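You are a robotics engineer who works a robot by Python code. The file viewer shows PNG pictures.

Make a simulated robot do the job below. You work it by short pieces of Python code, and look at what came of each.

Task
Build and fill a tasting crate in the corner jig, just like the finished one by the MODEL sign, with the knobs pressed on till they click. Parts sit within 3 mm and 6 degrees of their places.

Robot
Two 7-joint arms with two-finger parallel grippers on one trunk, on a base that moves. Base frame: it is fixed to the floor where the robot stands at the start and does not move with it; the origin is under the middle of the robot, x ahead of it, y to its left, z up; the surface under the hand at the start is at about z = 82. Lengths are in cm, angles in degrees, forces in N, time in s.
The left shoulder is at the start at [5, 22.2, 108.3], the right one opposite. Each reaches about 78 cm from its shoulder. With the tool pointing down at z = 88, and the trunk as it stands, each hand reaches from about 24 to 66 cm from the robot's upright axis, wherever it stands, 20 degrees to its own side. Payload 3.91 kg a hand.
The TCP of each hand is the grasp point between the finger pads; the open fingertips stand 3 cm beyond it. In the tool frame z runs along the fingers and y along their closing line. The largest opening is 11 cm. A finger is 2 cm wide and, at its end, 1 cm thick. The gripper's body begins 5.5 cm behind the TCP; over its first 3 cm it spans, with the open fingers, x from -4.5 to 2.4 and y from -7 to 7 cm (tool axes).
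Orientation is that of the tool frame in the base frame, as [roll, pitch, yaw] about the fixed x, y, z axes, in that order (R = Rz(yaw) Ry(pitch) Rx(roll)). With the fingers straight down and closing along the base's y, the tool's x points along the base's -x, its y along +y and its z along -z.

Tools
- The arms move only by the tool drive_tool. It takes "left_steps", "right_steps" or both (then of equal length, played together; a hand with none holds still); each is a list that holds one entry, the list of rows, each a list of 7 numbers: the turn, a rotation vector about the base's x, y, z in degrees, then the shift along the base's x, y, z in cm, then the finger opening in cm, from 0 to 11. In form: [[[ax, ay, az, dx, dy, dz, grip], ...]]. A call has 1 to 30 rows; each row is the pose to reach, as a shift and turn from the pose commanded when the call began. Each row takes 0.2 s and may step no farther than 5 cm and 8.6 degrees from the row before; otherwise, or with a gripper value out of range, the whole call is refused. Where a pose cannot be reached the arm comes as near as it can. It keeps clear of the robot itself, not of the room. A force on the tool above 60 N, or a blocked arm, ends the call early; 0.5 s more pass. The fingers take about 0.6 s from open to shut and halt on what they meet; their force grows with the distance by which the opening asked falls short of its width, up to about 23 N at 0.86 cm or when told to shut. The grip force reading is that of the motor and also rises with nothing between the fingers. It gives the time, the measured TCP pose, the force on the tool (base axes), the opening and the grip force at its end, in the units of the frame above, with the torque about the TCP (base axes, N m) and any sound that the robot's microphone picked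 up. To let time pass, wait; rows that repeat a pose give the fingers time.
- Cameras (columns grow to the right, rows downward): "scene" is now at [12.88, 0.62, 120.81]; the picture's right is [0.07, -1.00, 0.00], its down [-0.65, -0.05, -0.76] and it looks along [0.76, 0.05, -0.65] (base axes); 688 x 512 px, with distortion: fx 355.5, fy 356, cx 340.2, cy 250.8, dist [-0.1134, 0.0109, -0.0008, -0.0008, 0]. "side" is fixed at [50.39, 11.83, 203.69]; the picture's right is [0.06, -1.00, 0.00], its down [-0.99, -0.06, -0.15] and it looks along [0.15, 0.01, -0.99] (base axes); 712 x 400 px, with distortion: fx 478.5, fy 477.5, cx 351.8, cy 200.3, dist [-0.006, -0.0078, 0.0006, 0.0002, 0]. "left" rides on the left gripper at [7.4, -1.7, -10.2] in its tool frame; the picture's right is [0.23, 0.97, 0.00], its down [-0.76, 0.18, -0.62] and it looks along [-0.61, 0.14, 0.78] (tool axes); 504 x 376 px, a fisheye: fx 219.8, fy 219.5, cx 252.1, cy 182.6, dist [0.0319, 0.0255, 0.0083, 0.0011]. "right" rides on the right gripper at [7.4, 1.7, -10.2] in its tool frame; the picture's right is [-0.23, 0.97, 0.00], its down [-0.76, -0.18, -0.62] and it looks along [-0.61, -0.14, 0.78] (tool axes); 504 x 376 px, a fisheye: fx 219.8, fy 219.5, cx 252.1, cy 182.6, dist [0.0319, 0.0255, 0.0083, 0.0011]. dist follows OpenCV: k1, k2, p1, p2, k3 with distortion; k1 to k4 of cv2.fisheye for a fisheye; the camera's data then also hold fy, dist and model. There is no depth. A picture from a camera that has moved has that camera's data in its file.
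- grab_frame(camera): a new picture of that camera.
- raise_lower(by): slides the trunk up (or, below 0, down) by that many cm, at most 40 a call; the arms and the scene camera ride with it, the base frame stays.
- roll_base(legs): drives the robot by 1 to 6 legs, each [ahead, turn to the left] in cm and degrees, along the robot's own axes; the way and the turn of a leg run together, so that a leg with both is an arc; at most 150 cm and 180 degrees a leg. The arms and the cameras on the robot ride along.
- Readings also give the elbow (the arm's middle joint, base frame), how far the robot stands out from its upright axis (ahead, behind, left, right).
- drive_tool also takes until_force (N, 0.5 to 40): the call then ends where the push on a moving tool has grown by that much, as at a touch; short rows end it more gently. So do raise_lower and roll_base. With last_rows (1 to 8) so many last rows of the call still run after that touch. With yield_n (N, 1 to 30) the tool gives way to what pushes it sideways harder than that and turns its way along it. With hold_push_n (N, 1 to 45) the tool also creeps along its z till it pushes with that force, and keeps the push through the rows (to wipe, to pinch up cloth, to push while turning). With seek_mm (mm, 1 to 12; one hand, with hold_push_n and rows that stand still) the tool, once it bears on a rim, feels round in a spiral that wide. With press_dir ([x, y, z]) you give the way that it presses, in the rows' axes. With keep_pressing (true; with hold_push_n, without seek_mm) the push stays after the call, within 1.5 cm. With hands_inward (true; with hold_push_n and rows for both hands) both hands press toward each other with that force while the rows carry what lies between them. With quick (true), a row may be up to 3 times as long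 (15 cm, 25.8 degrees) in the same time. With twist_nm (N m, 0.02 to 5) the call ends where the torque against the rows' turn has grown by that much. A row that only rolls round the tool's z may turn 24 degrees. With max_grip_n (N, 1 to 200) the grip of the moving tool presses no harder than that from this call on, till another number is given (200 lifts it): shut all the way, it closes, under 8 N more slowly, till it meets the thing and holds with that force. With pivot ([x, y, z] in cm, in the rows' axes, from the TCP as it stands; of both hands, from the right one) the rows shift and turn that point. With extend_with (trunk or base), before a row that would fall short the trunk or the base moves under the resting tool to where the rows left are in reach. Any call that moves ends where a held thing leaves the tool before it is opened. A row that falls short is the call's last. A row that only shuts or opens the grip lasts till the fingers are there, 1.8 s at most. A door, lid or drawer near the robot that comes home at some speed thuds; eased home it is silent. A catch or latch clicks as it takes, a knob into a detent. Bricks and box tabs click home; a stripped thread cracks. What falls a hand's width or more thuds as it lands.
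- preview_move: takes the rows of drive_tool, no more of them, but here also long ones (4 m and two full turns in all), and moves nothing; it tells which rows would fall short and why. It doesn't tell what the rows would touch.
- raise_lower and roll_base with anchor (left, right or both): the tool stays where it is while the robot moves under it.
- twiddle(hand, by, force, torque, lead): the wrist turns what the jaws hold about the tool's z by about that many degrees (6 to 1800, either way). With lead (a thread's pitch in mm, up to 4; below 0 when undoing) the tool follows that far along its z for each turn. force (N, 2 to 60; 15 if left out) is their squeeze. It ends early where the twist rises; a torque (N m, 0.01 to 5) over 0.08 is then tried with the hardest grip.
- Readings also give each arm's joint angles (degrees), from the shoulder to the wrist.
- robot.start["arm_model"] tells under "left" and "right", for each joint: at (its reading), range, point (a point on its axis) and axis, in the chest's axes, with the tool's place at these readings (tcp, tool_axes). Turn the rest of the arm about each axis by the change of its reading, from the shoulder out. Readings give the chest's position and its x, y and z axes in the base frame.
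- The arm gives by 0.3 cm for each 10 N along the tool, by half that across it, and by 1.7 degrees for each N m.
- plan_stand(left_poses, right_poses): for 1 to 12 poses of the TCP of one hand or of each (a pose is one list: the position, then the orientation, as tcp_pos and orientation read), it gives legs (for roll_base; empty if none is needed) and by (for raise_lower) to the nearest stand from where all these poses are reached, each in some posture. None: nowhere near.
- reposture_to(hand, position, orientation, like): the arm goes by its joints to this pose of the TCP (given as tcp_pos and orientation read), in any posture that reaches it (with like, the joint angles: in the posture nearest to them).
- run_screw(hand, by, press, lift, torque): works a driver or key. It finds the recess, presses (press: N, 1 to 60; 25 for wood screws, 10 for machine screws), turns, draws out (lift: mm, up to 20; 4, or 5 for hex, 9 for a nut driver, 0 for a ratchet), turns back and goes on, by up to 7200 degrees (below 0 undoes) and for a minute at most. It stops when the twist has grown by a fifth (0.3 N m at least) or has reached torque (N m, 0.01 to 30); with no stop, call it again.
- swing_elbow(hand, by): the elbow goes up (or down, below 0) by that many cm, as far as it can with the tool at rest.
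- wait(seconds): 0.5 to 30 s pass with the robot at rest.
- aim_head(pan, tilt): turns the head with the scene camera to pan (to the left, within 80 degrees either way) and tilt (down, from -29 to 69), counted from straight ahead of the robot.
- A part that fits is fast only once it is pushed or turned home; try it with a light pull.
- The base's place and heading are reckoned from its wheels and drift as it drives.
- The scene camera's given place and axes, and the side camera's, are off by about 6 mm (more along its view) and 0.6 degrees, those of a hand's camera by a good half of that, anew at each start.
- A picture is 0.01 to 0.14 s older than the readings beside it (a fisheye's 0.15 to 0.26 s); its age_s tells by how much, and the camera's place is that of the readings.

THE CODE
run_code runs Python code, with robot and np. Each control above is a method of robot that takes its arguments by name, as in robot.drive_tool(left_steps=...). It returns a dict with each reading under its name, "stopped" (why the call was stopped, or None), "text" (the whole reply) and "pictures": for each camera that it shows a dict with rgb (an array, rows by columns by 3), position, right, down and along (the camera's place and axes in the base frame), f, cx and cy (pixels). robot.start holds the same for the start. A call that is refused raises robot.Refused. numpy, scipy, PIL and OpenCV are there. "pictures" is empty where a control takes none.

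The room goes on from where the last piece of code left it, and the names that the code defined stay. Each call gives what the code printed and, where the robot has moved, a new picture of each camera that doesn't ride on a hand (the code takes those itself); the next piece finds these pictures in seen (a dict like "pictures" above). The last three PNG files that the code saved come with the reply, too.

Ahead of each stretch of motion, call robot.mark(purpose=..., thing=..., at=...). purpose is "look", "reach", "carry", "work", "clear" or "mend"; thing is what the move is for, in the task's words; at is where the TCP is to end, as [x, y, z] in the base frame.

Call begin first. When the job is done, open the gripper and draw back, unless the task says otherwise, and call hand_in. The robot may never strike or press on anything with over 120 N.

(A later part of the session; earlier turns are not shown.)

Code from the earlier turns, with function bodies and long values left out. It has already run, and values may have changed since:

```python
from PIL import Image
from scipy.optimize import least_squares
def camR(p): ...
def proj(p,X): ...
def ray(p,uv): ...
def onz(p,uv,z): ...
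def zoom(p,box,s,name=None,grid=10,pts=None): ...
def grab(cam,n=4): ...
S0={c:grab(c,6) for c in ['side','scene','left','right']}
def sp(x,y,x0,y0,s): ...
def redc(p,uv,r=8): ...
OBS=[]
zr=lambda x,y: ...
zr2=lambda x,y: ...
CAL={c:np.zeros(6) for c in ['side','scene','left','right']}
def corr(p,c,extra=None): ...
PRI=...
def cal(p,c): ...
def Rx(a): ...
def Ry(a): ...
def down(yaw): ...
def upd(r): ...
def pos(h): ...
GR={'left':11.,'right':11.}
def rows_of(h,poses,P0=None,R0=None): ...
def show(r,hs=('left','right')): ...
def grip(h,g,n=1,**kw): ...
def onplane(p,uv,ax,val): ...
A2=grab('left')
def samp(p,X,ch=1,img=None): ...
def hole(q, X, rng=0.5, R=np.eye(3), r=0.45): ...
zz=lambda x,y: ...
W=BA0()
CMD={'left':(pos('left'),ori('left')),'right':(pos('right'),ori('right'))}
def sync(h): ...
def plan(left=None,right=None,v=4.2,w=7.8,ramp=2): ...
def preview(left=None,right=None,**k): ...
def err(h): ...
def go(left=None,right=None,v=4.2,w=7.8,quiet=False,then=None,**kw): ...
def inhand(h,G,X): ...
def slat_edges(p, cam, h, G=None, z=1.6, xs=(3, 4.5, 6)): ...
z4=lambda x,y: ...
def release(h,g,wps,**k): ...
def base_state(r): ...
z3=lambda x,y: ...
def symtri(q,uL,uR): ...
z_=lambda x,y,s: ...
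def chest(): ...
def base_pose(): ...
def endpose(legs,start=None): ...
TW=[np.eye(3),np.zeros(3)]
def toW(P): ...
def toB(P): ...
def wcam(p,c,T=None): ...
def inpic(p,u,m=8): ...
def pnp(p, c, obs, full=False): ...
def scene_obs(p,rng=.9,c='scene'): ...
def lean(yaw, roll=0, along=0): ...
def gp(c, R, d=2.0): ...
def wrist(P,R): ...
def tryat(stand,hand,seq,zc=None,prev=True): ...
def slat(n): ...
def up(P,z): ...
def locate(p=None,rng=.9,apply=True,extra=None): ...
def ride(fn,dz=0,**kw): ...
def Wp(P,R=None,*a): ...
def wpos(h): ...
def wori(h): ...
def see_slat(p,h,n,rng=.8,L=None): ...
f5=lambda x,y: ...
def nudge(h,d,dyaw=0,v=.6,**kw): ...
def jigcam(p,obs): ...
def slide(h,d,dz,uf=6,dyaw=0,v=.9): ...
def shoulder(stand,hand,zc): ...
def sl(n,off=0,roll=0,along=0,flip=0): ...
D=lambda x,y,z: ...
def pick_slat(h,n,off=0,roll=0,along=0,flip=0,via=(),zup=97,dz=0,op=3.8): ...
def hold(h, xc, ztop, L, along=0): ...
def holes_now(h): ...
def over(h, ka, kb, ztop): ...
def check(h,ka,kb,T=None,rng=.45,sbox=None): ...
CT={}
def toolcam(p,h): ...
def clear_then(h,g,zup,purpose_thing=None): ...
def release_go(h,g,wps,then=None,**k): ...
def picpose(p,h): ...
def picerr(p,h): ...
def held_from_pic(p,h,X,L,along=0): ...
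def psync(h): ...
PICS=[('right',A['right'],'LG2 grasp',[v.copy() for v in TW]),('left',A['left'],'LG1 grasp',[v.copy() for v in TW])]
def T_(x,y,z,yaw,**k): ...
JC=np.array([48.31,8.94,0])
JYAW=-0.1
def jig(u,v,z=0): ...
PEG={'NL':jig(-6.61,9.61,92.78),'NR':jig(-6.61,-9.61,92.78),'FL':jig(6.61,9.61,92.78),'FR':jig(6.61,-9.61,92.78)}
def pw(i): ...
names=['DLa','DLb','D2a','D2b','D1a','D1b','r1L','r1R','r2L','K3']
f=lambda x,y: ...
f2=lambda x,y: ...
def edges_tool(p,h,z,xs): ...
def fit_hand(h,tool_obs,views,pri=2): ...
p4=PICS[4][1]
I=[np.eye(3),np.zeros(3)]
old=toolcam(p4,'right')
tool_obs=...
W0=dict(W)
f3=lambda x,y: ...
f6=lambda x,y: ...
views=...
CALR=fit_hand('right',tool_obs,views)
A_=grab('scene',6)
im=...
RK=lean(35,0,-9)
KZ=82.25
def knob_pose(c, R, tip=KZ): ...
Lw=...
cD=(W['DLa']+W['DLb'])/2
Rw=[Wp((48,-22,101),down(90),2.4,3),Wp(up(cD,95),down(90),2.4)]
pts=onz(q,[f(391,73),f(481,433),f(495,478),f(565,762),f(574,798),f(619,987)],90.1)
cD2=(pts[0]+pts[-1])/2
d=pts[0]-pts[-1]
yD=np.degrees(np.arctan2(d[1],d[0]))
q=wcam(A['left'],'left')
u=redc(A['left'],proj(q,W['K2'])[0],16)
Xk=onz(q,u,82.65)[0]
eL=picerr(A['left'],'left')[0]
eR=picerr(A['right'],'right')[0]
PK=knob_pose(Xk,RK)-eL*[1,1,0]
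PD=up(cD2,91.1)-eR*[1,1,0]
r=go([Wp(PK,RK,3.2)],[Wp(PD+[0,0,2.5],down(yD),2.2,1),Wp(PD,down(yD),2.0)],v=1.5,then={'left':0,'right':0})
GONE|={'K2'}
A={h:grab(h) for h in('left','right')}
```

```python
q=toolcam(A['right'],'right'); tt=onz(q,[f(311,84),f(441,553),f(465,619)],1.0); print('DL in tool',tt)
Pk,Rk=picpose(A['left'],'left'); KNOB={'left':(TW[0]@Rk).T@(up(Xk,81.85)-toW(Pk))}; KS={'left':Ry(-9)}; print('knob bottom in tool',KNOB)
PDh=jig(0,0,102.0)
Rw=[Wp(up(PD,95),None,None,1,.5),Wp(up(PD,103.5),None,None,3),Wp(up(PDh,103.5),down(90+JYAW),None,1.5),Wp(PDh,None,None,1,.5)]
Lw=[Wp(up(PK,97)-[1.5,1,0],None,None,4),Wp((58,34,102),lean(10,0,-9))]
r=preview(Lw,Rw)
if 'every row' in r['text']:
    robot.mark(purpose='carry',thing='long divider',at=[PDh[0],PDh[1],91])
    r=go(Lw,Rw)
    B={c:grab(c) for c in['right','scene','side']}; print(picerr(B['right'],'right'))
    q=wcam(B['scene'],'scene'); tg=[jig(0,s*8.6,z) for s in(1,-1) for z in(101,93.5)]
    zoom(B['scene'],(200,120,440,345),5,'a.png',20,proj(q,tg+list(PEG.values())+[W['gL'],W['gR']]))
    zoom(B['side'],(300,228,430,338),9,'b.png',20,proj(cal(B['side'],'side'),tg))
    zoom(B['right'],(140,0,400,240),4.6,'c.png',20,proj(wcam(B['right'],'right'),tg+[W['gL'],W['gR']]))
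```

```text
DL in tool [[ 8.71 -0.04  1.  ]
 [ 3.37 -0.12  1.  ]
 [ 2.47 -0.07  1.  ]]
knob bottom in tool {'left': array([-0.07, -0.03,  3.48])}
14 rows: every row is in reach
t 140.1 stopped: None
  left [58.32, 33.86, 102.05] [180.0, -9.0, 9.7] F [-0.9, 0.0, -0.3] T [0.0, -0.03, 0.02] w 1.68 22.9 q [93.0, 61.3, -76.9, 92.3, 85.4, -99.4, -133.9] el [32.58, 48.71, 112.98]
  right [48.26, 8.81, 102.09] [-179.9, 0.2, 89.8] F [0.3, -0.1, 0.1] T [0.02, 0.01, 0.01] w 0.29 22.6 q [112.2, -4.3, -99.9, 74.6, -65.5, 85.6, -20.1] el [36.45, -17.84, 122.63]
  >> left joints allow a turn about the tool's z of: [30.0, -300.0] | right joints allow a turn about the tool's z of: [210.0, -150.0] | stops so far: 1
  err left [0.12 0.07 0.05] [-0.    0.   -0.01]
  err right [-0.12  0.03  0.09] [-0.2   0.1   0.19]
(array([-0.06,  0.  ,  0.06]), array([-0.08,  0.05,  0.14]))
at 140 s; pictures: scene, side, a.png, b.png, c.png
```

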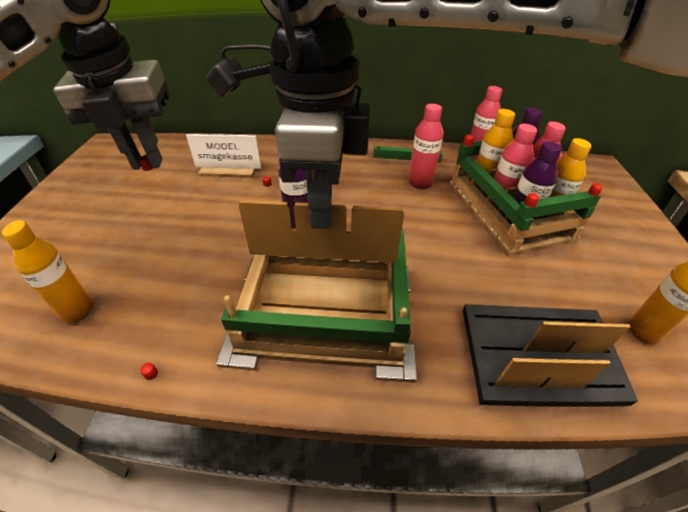

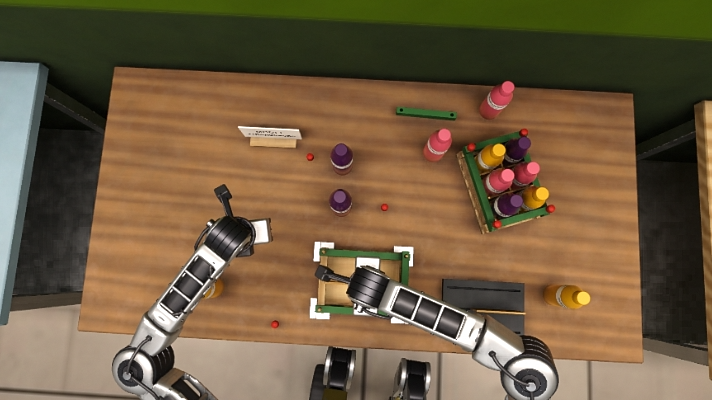

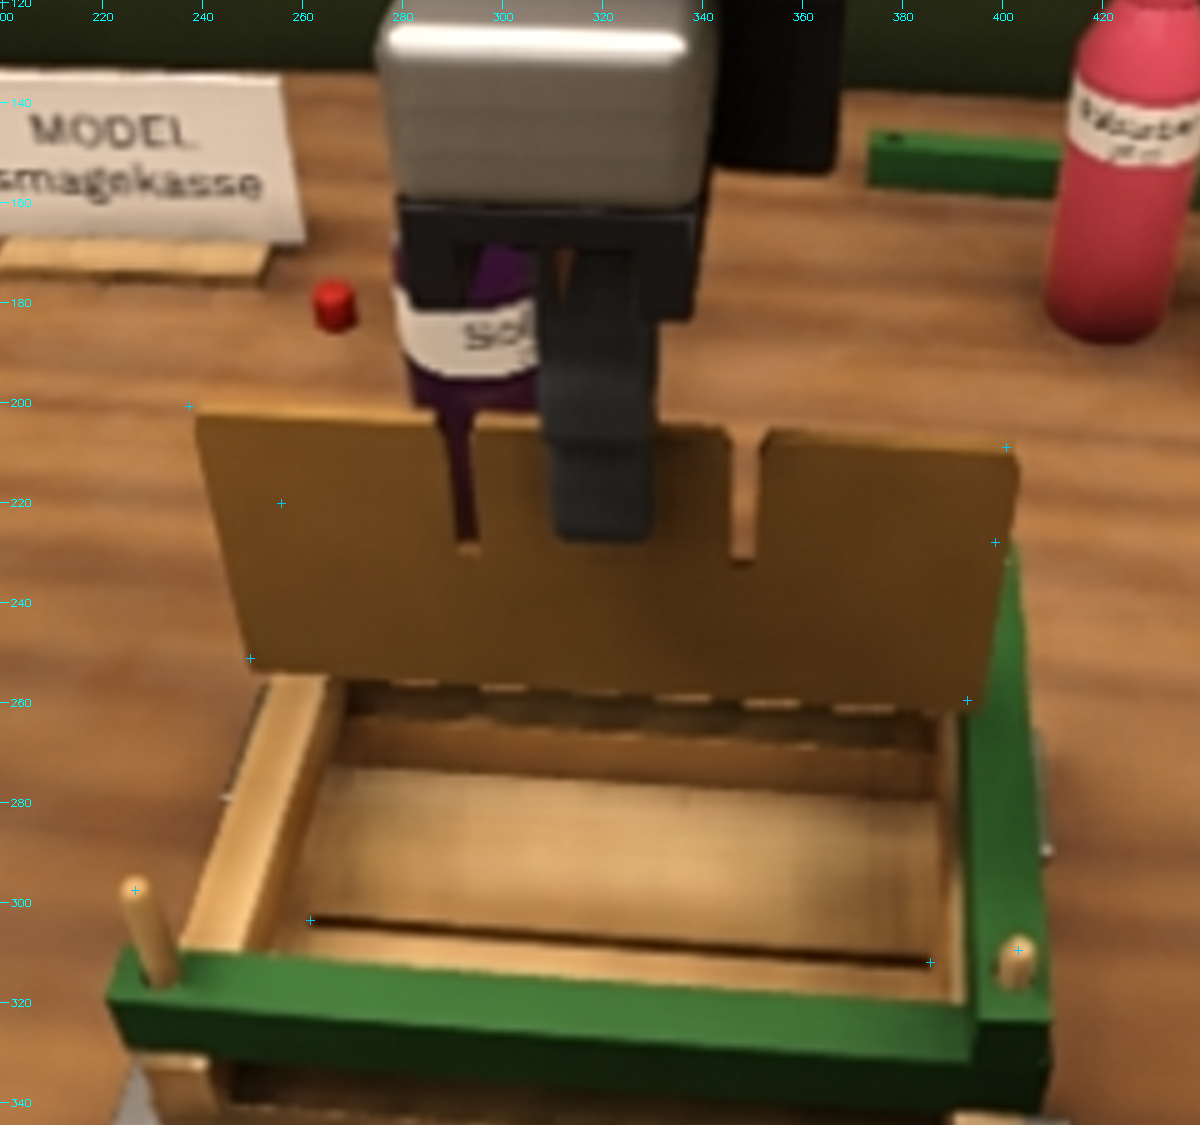

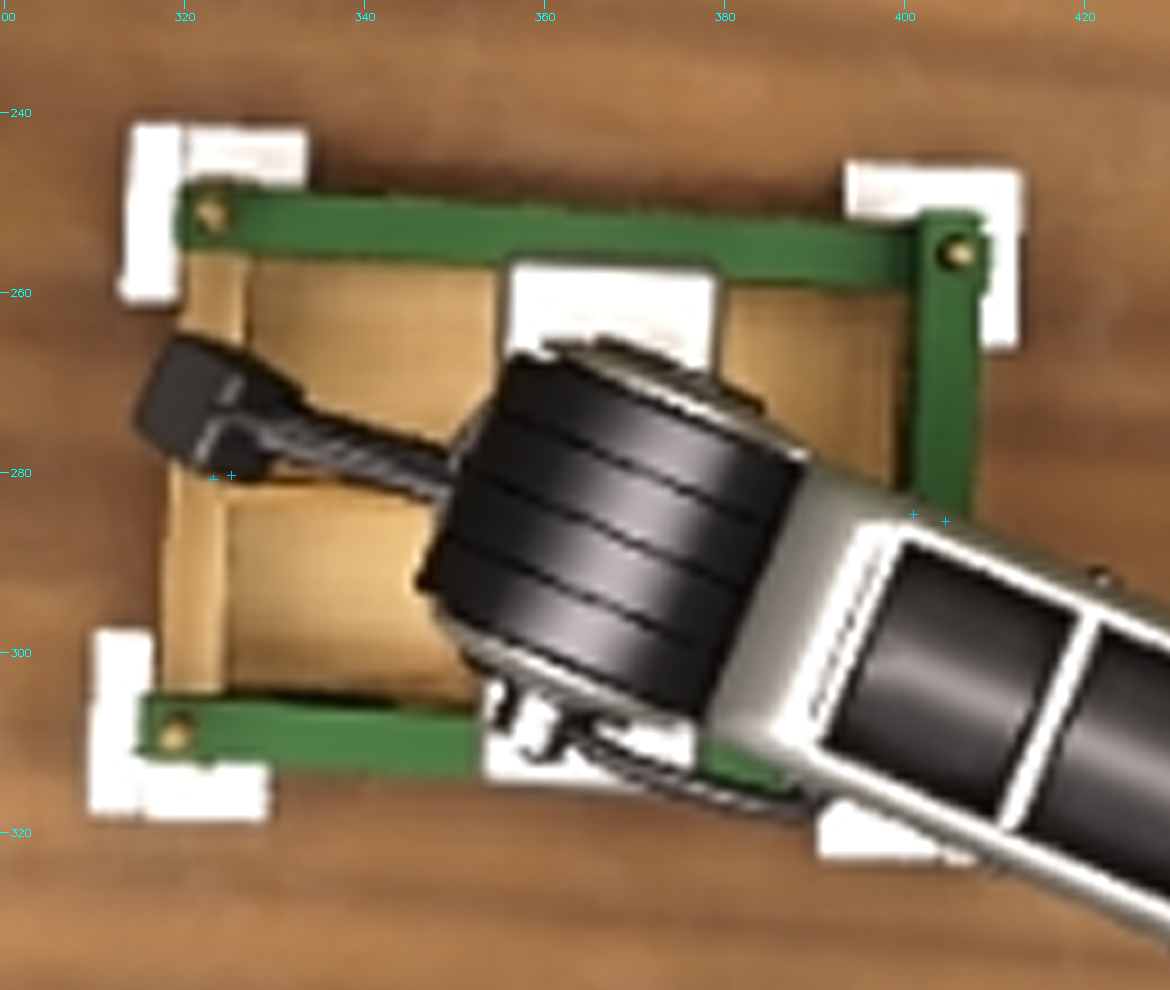

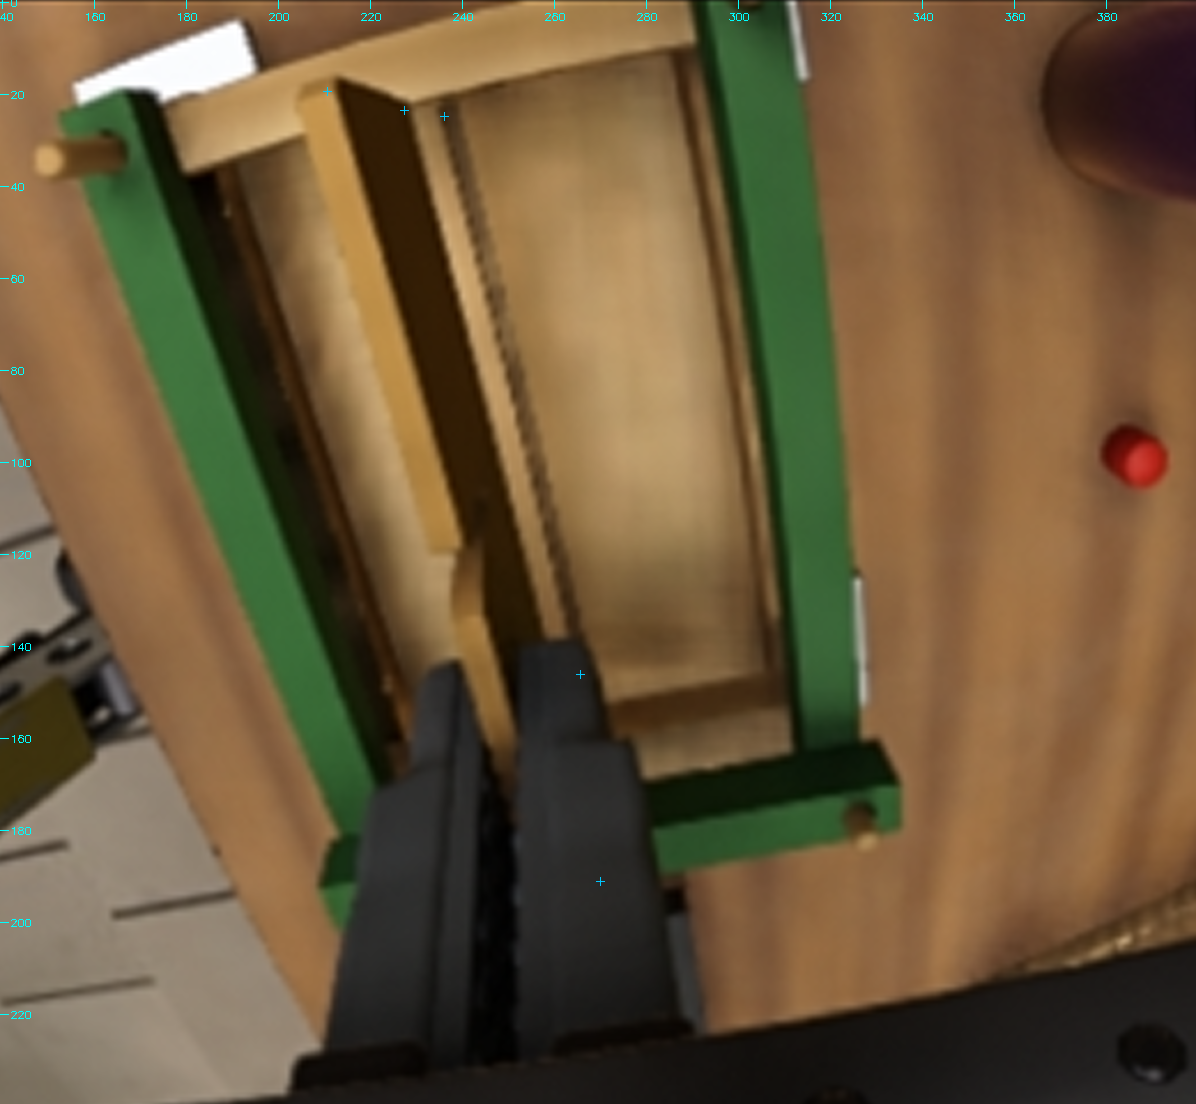

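```python
PICS.append(('right',B['right'],'DL hover',[v.copy() for v in TW]))
q=wcam(B['scene'],'scene'); g=lambda x,y: sp(x,y,200,120,5)
pts=onplane(q,[g(196,422),g(1020,465),g(251,672),g(985,714),g(468,555),g(742,565)],0,48.1); print(pts-[0,JC[1],0])
qh=wcam(B['right'],'right'); qt=toolcam(B['right'],'right')
print('groove centre (hand cam)',onz(qh,[f(449,105),f(500,330),f(570,630)],83.04)-JC)
print('groove edges',onz(qh,[f(492,330),f(509,330)],83.04)-JC)
zb=pts[2:4,2].mean()
print('divider bottom far edge',onz(qh,[f(412,106),f(470,345),f(541,635)],zb)-JC)
print('divider top edges',onz(qh,[f(299,95),f(337,88),f(426,545),f(458,540)],pts[0,2]+.2)-JC)
print('SW1 inner top edge',onz(qh,[f(430,101)],87.45)-JC,'SG1 inner top',onz(qh,[f(700,818),f(860,793)],91.8)-JC,'FR',onz(qh,f(866,838),92.78)-PEG['FR'],'NL',onz(qh,f(49,160),92.78)-PEG['NL'])
```

```text
[[ 48.1    8.44 100.76]
 [ 48.1   -8.92 100.69]
 [ 48.1    8.55  93.24]
 [ 48.1   -9.05  93.26]
 [ 48.1    2.86  97.38]
 [ 48.1   -3.23  97.52]]
groove centre (hand cam) [[ 0.21  9.01 83.04]
 [ 0.05  2.69 83.04]
 [-0.02 -7.08 83.04]]
groove edges [[-0.17  2.74 83.04]
 [ 0.29  2.63 83.04]]
divider bottom far edge [[ 0.14  8.65 93.25]
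 [ 0.04  4.27 93.25]
 [-0.02 -1.9  93.25]]
divider top edges [[ -0.27   8.65 100.96]
 [  0.12   8.6  100.96]
 [ -0.35   3.47 100.96]
 [  0.03   3.44 100.96]]
SW1 inner top edge [[ 0.06  8.98 87.45]] SG1 inner top [[ 2.7  -8.59 91.8 ]
 [ 6.9  -8.72 91.8 ]] FR [[0.19 0.22 0.  ]] NL [[0.1  0.27 0.  ]]
at 140 s; pictures: none, as the robot has not moved
```

```python
r=slide('right',(.21,.25),9.7,uf=4,dyaw=-.1)
B={c:grab(c) for c in['right','scene']}; print(picerr(B['right'],'right'))
q=wcam(B['scene'],'scene'); tg=[jig(-.2,s*8.7,z) for s in(1,-1) for z in(91.25,83.55)]
zoom(B['scene'],(220,230,420,345),6,'a.png',20,proj(q,tg+[W['gL'],W['gR']]))
zoom(B['right'],(180,0,300,160),7,'c.png',20,proj(wcam(B['right'],'right'),[W['gL'],W['gR']]))
```

```text
t 144.8 stopped: None
  right [48.49, 8.95, 92.31] [-179.9, 0.2, 89.8] F [-0.2, 0.3, -0.4] T [0.04, 0.0, 0.0] w 0.29 22.9 q [104.5, -6.0, -107.7, 76.5, -70.9, 75.5, -18.3] el [37.88, -16.71, 118.1]
  >> right joints allow a turn about the tool's z of: [200.0, -150.0] | stops so far: 1
  err right [-0.1  -0.08  0.01] [-0.2   0.1   0.29]
(array([ 0.02,  0.09, -0.08]), array([-0.12, -0.01,  0.27]))
at 145 s; pictures: scene, side, a.png, c.png
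```

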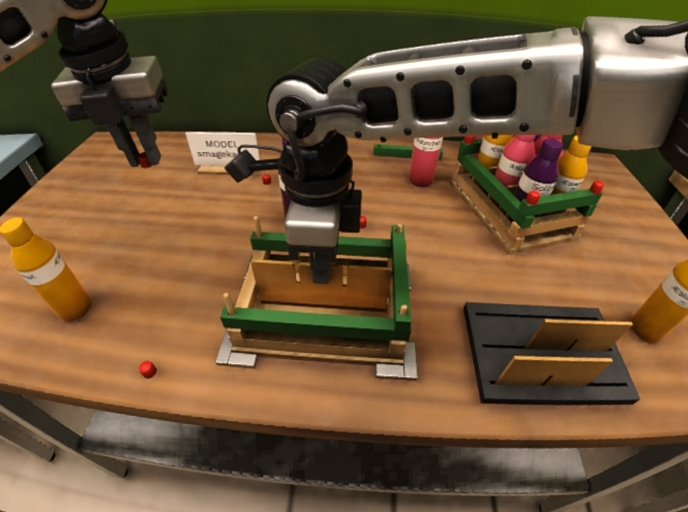

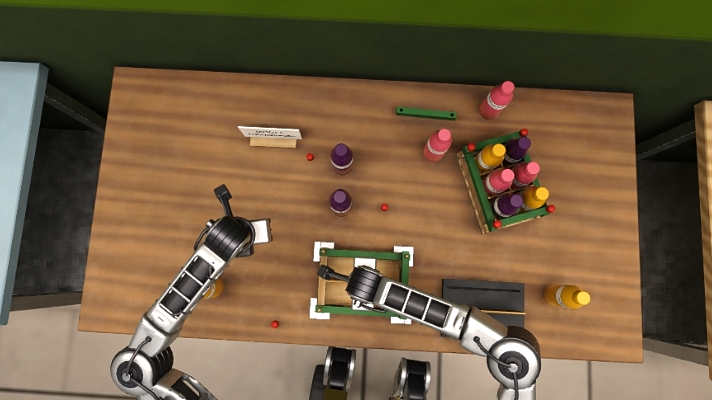

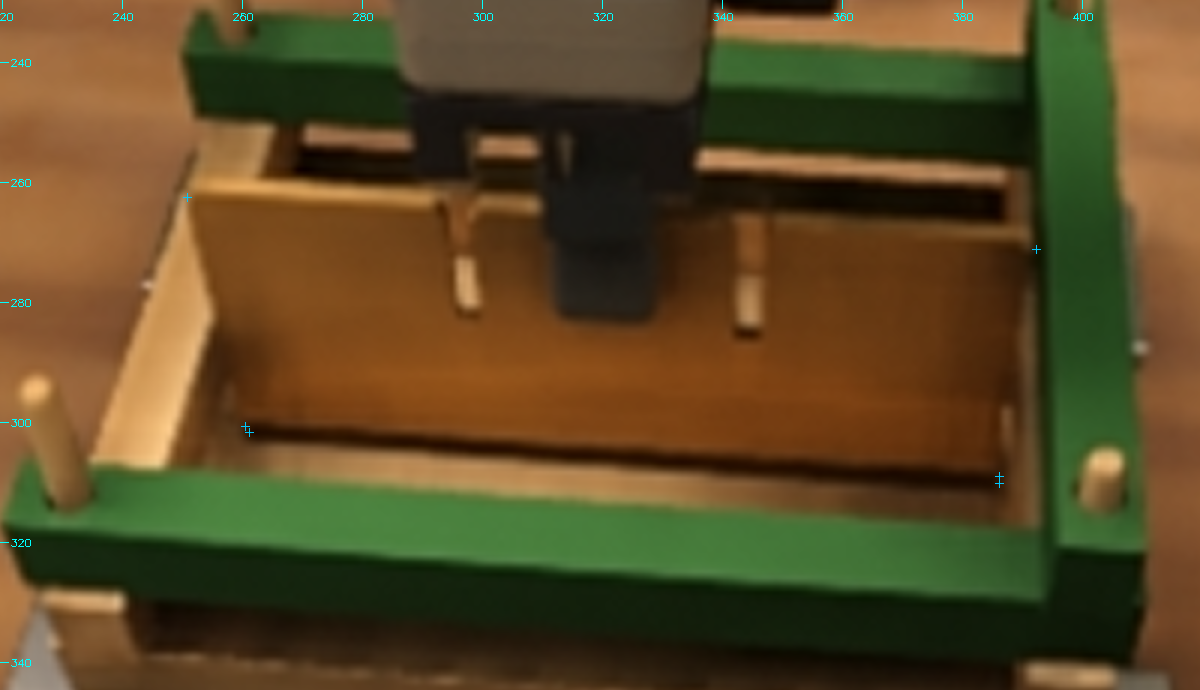

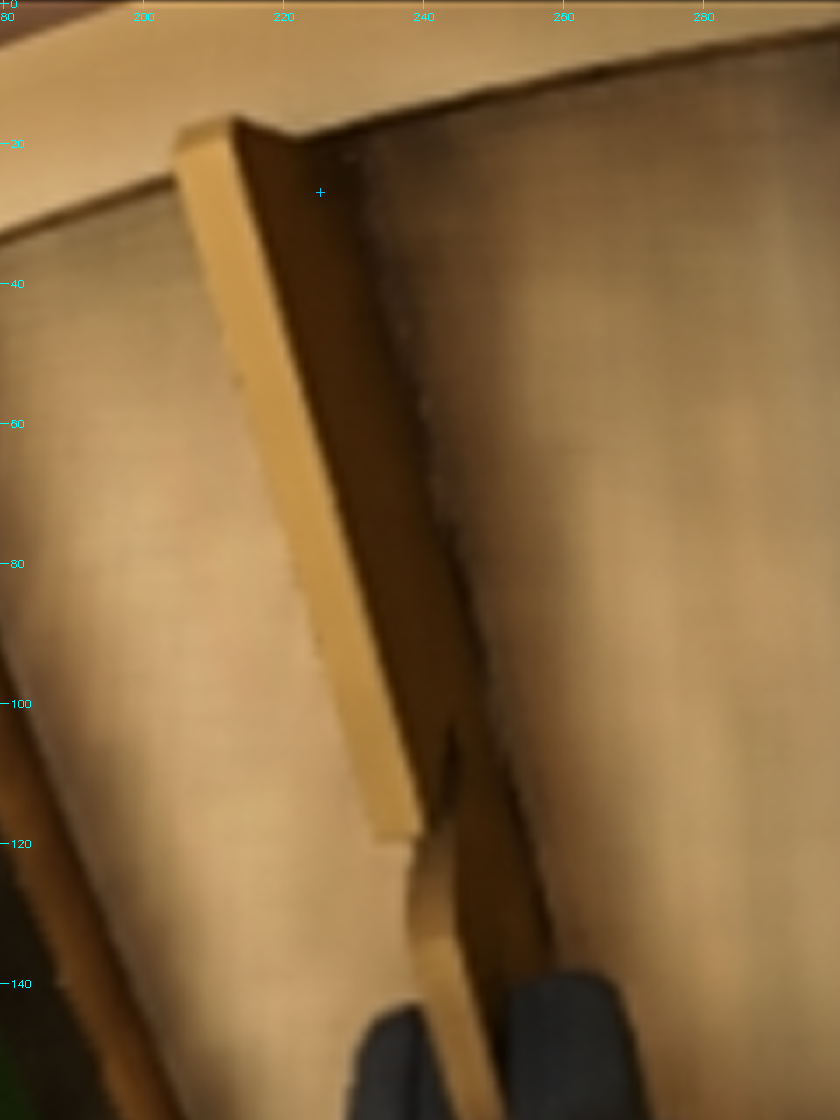

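```python
r=nudge('right',[0,0,-1.7],v=.25,until_force=6)
p=grab('scene'); q=wcam(p,'scene'); tg=[jig(-.2,s*8.7,z) for s in(1,-1) for z in(90.1,83.04)]
zoom(p,(220,230,420,345),6,'a.png',20,proj(q,tg))
```

```text
t 146.5 stopped: stopped in row 6 (right hand): the force on the tool changed by as much as was asked; the commanded pose now lies on the row's line, as far along as the tool got
  right [48.48, 8.97, 91.66] [180.0, 0.3, 89.8] F [-0.6, 0.4, 0.3] T [-0.04, 0.06, 0.01] w 0.29 23.3 q [103.8, -6.2, -108.2, 76.5, -71.5, 74.9, -18.1] el [37.6, -16.85, 117.44]
  >> right joints allow a turn about the tool's z of: [200.0, -150.0] | stops so far: 1 | stopped in row 6 (right hand): the force on the tool changed by as much as was asked; the commanded pose now lies on the row's line, as far along as the tool got
  err right [0. 0. 0.] [0. 0. 0.]
at 146 s; pictures: scene, side, a.png
```

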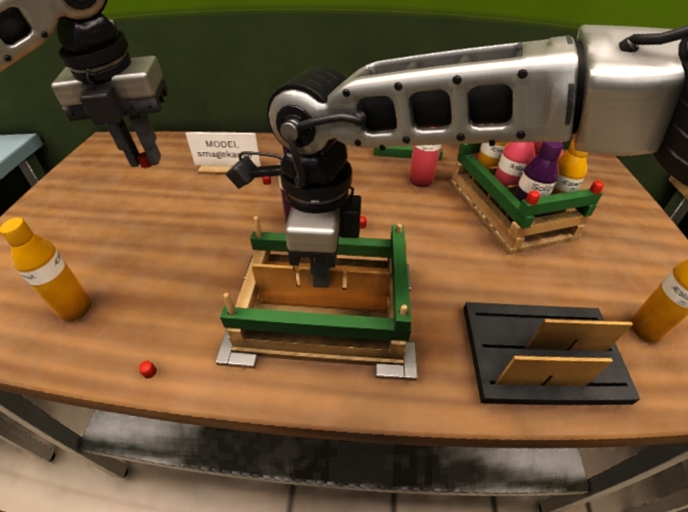

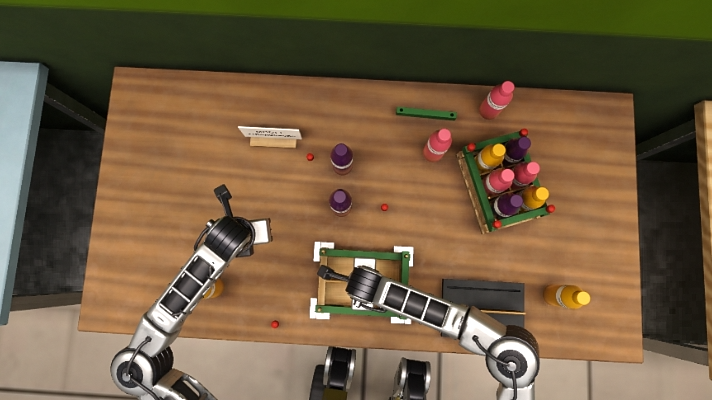

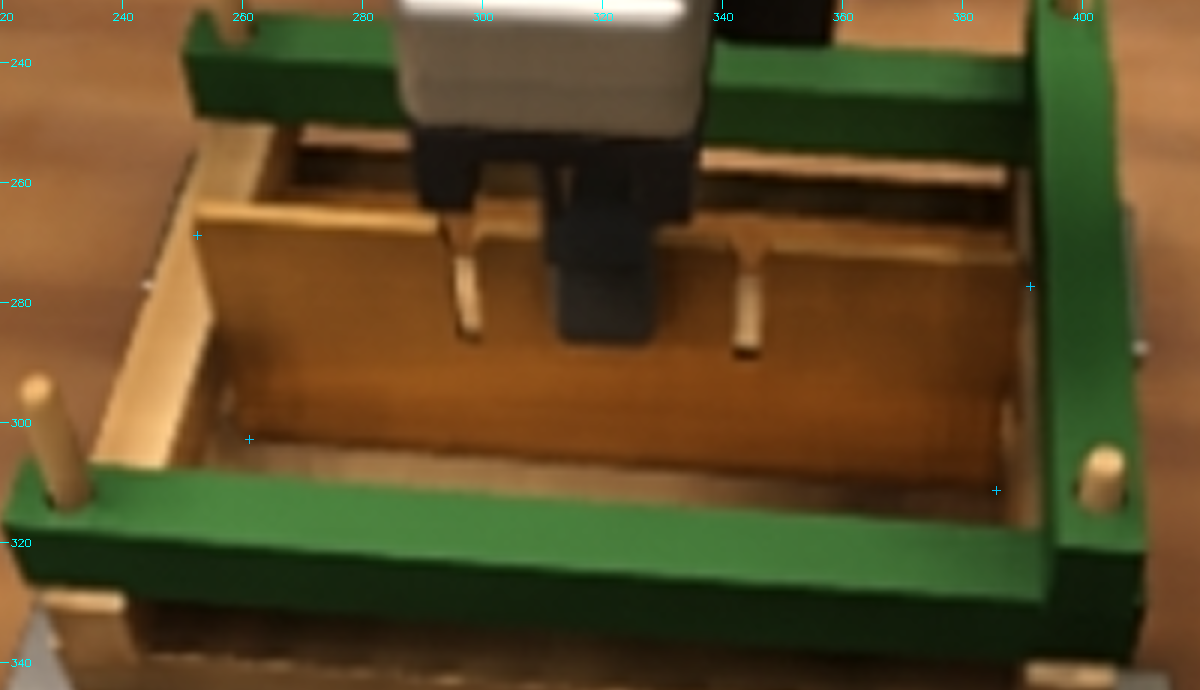

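```python
p=grab('scene',8); ph=grab('right',10)
def enh(im,g=.5): 
    a=im.astype(np.float32); a=(a-a.min())/(np.percentile(a,99)-a.min()); return (np.clip(a,0,1)**g*255).astype(np.uint8)
Image.fromarray(enh(zoom(p,(250,290,395,322),9,None,0),.8)).save('a.png')
Image.fromarray(enh(zoom(ph,(205,5,275,145),8,None,0),.55)).save('b.png')
q=wcam(p,'scene'); t=np.arange(-.8,.8,.1)
for y_ in(7.5,4,0,-4,-7.5): print(y_,samp(q,np.array([jig(k,y_,83.04) for k in t]),0).round())
print(t)
qh=wcam(ph,'right'); t=np.arange(-.2,1.0,.07)
for y_ in(8,6,4,2,0): print(y_,samp(qh,np.array([jig(k,y_,83.04) for k in t]),0).round())
print(t)
```

```text
7.5 [131. 129. 127. 125. 116. 106.  91.  82.  85.  90.  98. 103. 107. 108. 109. 111.]
4 [158. 158. 156. 152. 138. 121. 102.  98.  99. 108. 116. 120. 124. 125. 127. 128.]
0 [141. 141. 140. 137. 126. 114. 101.  99. 100. 108. 115. 119. 122. 122. 123. 123.]
-4 [ 76.  76.  75.  74.  71.  69.  67.  70.  75.  84.  92.  99. 101. 103. 104. 105.]
-7.5 [61. 61. 60. 59. 58. 54. 53. 53. 58. 64. 71. 75. 77. 77. 77. 79.]
[-0.8 -0.7 -0.6 -0.5 -0.4 -0.3 -0.2 -0.1 -0.   0.1  0.2  0.3  0.4  0.5  0.6  0.7]
8 [55. 53. 49. 45. 42. 37. 31. 28. 28. 33. 38. 42. 45. 49. 54. 58. 61. 64.]
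6 [57. 56. 53. 50. 46. 41. 35. 30. 29. 38. 48. 54. 58. 62. 66. 72. 75. 78.]
4 [56. 54. 52. 49. 46. 41. 35. 31. 34. 40. 44. 47. 51. 56. 62. 68. 73. 77.]
2 [ 33.  40.  45.  46.  43.  39.  35.  33.  38.  49.  62.  68.  74.  79.  85.  91.  97. 100.]
0 [55. 54. 53. 51. 49. 46. 42. 36. 38. 49. 63. 67. 70. 74. 80. 86. 92. 97.]
[-0.2  -0.13 -0.06  0.01  0.08  0.15  0.22  0.29  0.36  0.43  0.5   0.57  0.64  0.71  0.78  0.85  0.92  0.99]
at 146 s; pictures: a.png, b.png
```

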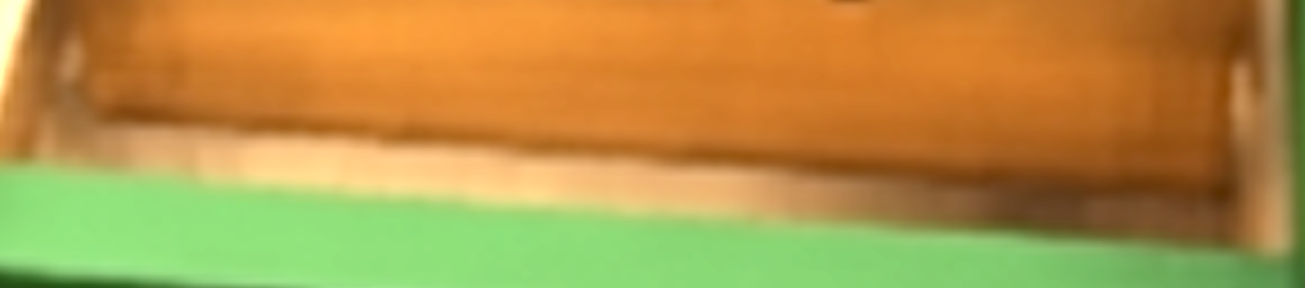

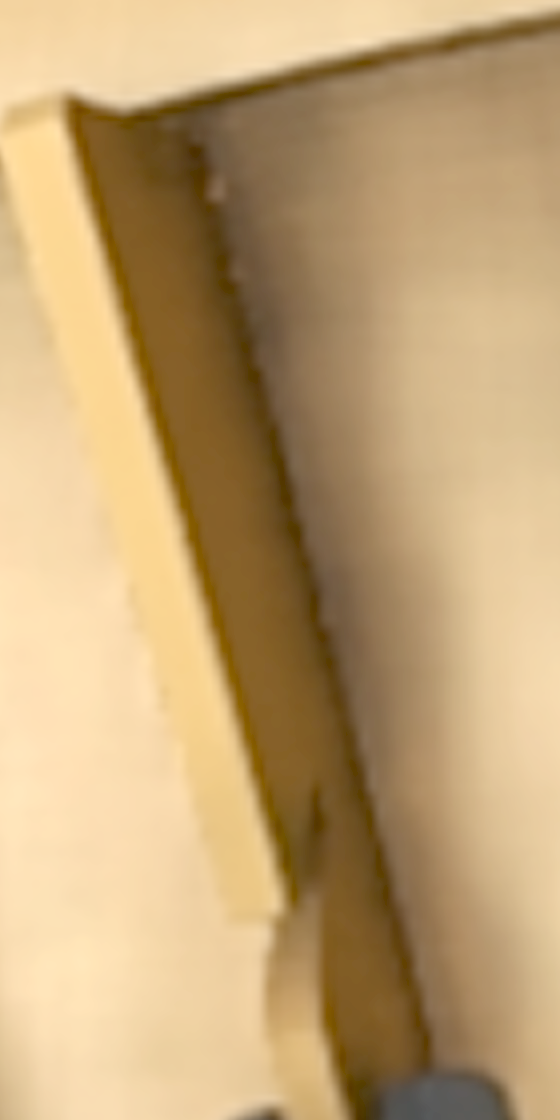

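```python
def press(h,n,seek=None,rows=3,**kw):
    k=dict(hold_push_n=n); 
    if seek: k['seek_mm']=seek
    z0=pos(h); r=upd(robot.drive_tool(**{h+'_steps':[[[0,0,0,0,0,0,GR[h]]]*rows]},**k,**kw)); show(r,[h]); psync(h); print('  moved',pos(h)-z0); return r
robot.mark(purpose='work',thing='long divider',at=[48.3,8.94,91])
r=press('right',9,2)
p=grab('scene'); q=wcam(p,'scene'); tg=[jig(-.2,s*8.7,z) for s in(1,-1) for z in(90.0,83.04)]
zoom(p,(220,230,420,345),6,'a.png',20,proj(q,tg))
```

```text
t 163.4 stopped: None
  right [48.56, 8.83, 91.14] [-179.5, -0.5, 89.9] F [-0.3, -1.6, 8.2] T [0.03, -0.01, -0.09] w 0.29 23.2 q [102.4, -5.6, -107.5, 76.3, -72.4, 74.9, -18.5] el [37.94, -17.08, 116.76]
  >> right joints allow a turn about the tool's z of: [200.0, -150.0] | the right tool went since the first touch: [0.06, -0.09, -0.43] | stops so far: 1
  moved [ 0.08 -0.14 -0.52]
at 163 s; pictures: scene, side, a.png
```

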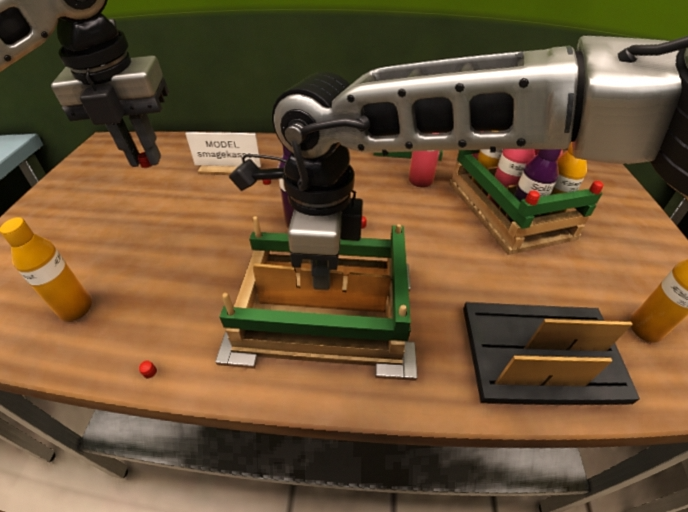

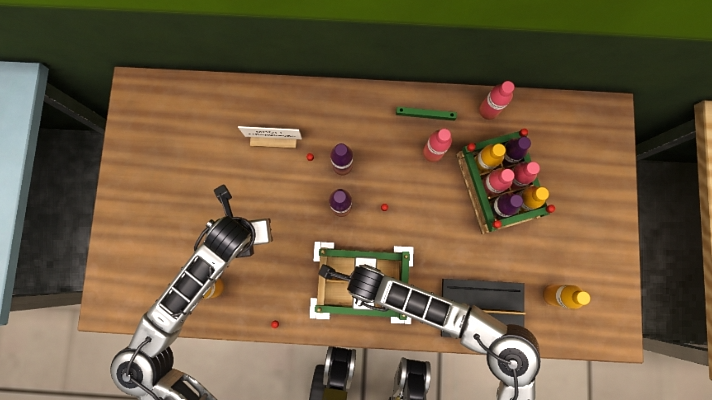

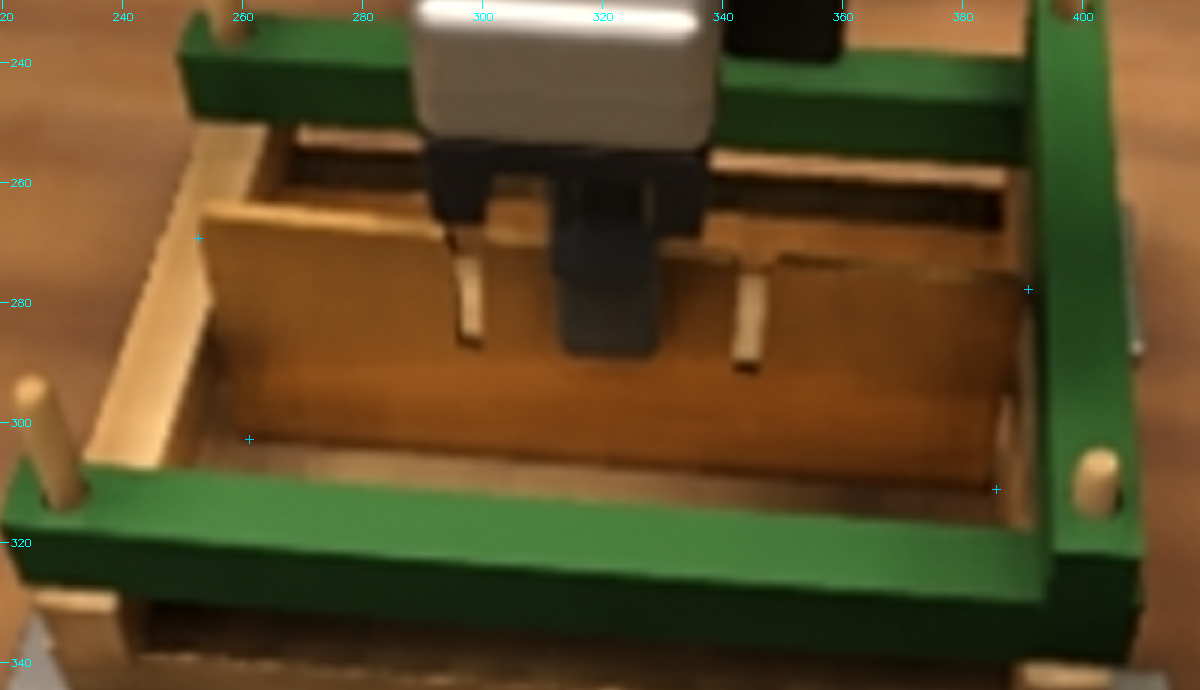

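```python
p=grab('scene',8); ph=grab('right',10); PICS.append(('right',ph,'DL tilted',[v.copy() for v in TW]))
q=wcam(p,'scene'); g=lambda x,y: sp(x,y,220,230,6)
print('pegs',onz(q,g(30,388),92.78)-PEG['NL'],onz(q,g(1101,463),92.78)-PEG['NR'])
print(onplane(q,[g(203,216),g(443,238),g(780,266),g(1020,281),g(470,347),g(746,370),g(236,432),g(1000,488)],0,48.12)-[0,JC[1],0])
Image.fromarray(enh(zoom(p,(240,255,400,325),8,None,10),.8)).save('a.png')
Image.fromarray(np.hstack([enh(zoom(x_,(190,0,275,145),7,None,10),.55) for x_ in(PICS[-3][1],PICS[-2][1],ph)])[:,:1800]).save('b.png')
```

```text
pegs [[0.06 0.13 0.  ]] [[-0.    0.06  0.  ]]
[[48.12  8.46 90.7 ]
 [48.12  3.41 90.49]
 [48.12 -3.58 90.25]
 [48.12 -8.51 90.22]
 [48.12  3.13 86.99]
 [48.12 -2.92 86.8 ]
 [48.12  8.97 83.29]
 [48.12 -8.8  83.07]]
at 163 s; pictures: a.png, b.png
```

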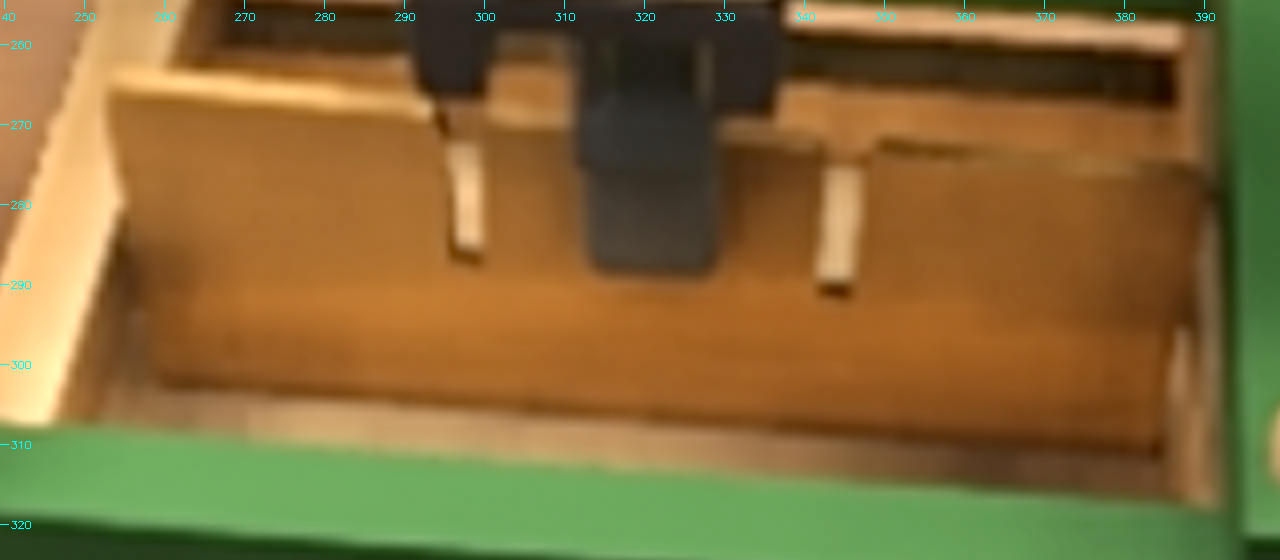

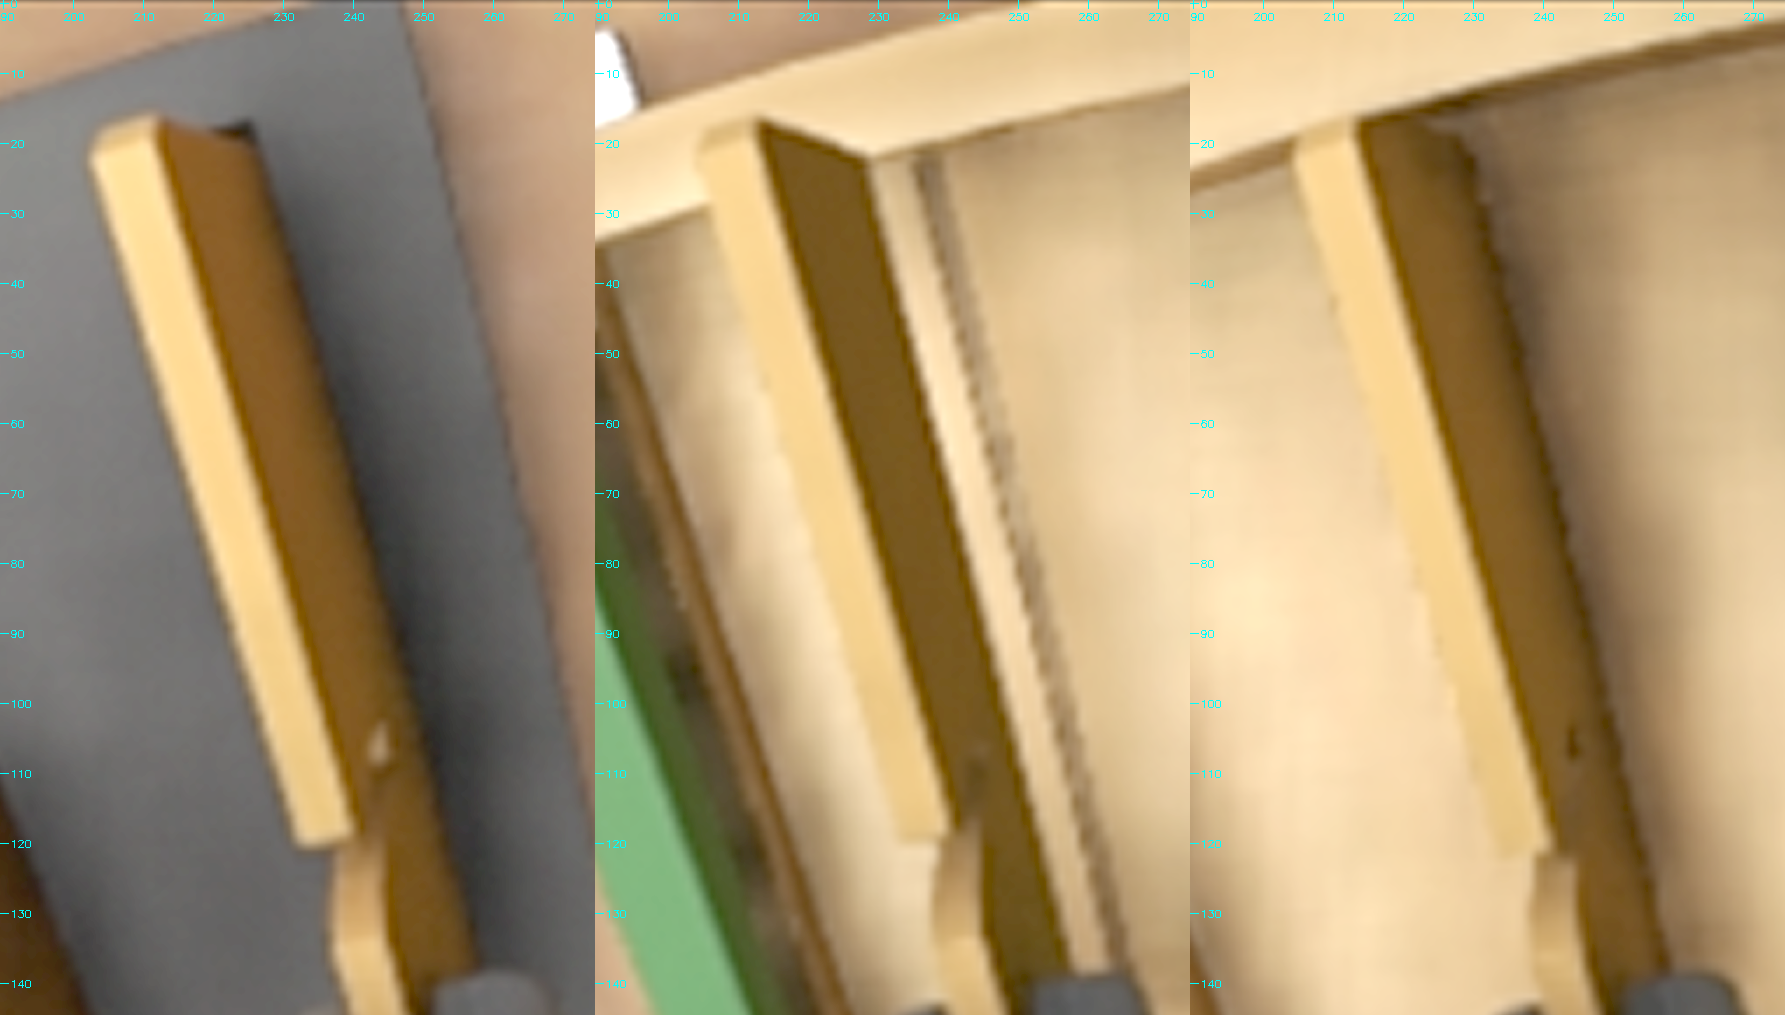

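```python
robot.mark(purpose='mend',thing='long divider',at=[48.3,9.05,91])
P,R=CMD['right']
r=go(right=[(P+[0,.06,.44],Rx(-.9)@R,None,.1),(P+[0,-.08,.42],None,None)],v=.2)
psync('right')
def div_state():
    p=grab('scene',8); ph=grab('right',8); q=wcam(p,'scene')
    tg=[jig(-.19,.1+s*8.7,z) for s in(1,-1) for z in(90.2,83.04)]
    Image.fromarray(enh(zoom(p,(240,255,400,325),8,None,10,proj(q,tg)),.8)).save('a.png')
    Image.fromarray(enh(zoom(ph,(190,0,275,145),7,None,10),.55)).save('b.png'); return p,ph,q
p,ph,q=div_state()
```

```text
t 164.9 stopped: None
  right [48.41, 8.82, 91.46] [-179.6, 0.6, 89.6] F [1.0, 0.9, 0.0] T [0.09, -0.06, -0.03] w 0.29 22.6 q [102.8, -6.0, -107.7, 76.4, -72.5, 75.6, -17.9] el [38.19, -17.07, 117.46]
  >> right joints allow a turn about the tool's z of: [200.0, -150.0] | stops so far: 1
  err right [-0.28 -0.17  0.03] [-0.27 -0.13 -0.27]
at 165 s; pictures: scene, side, a.png, b.png
```

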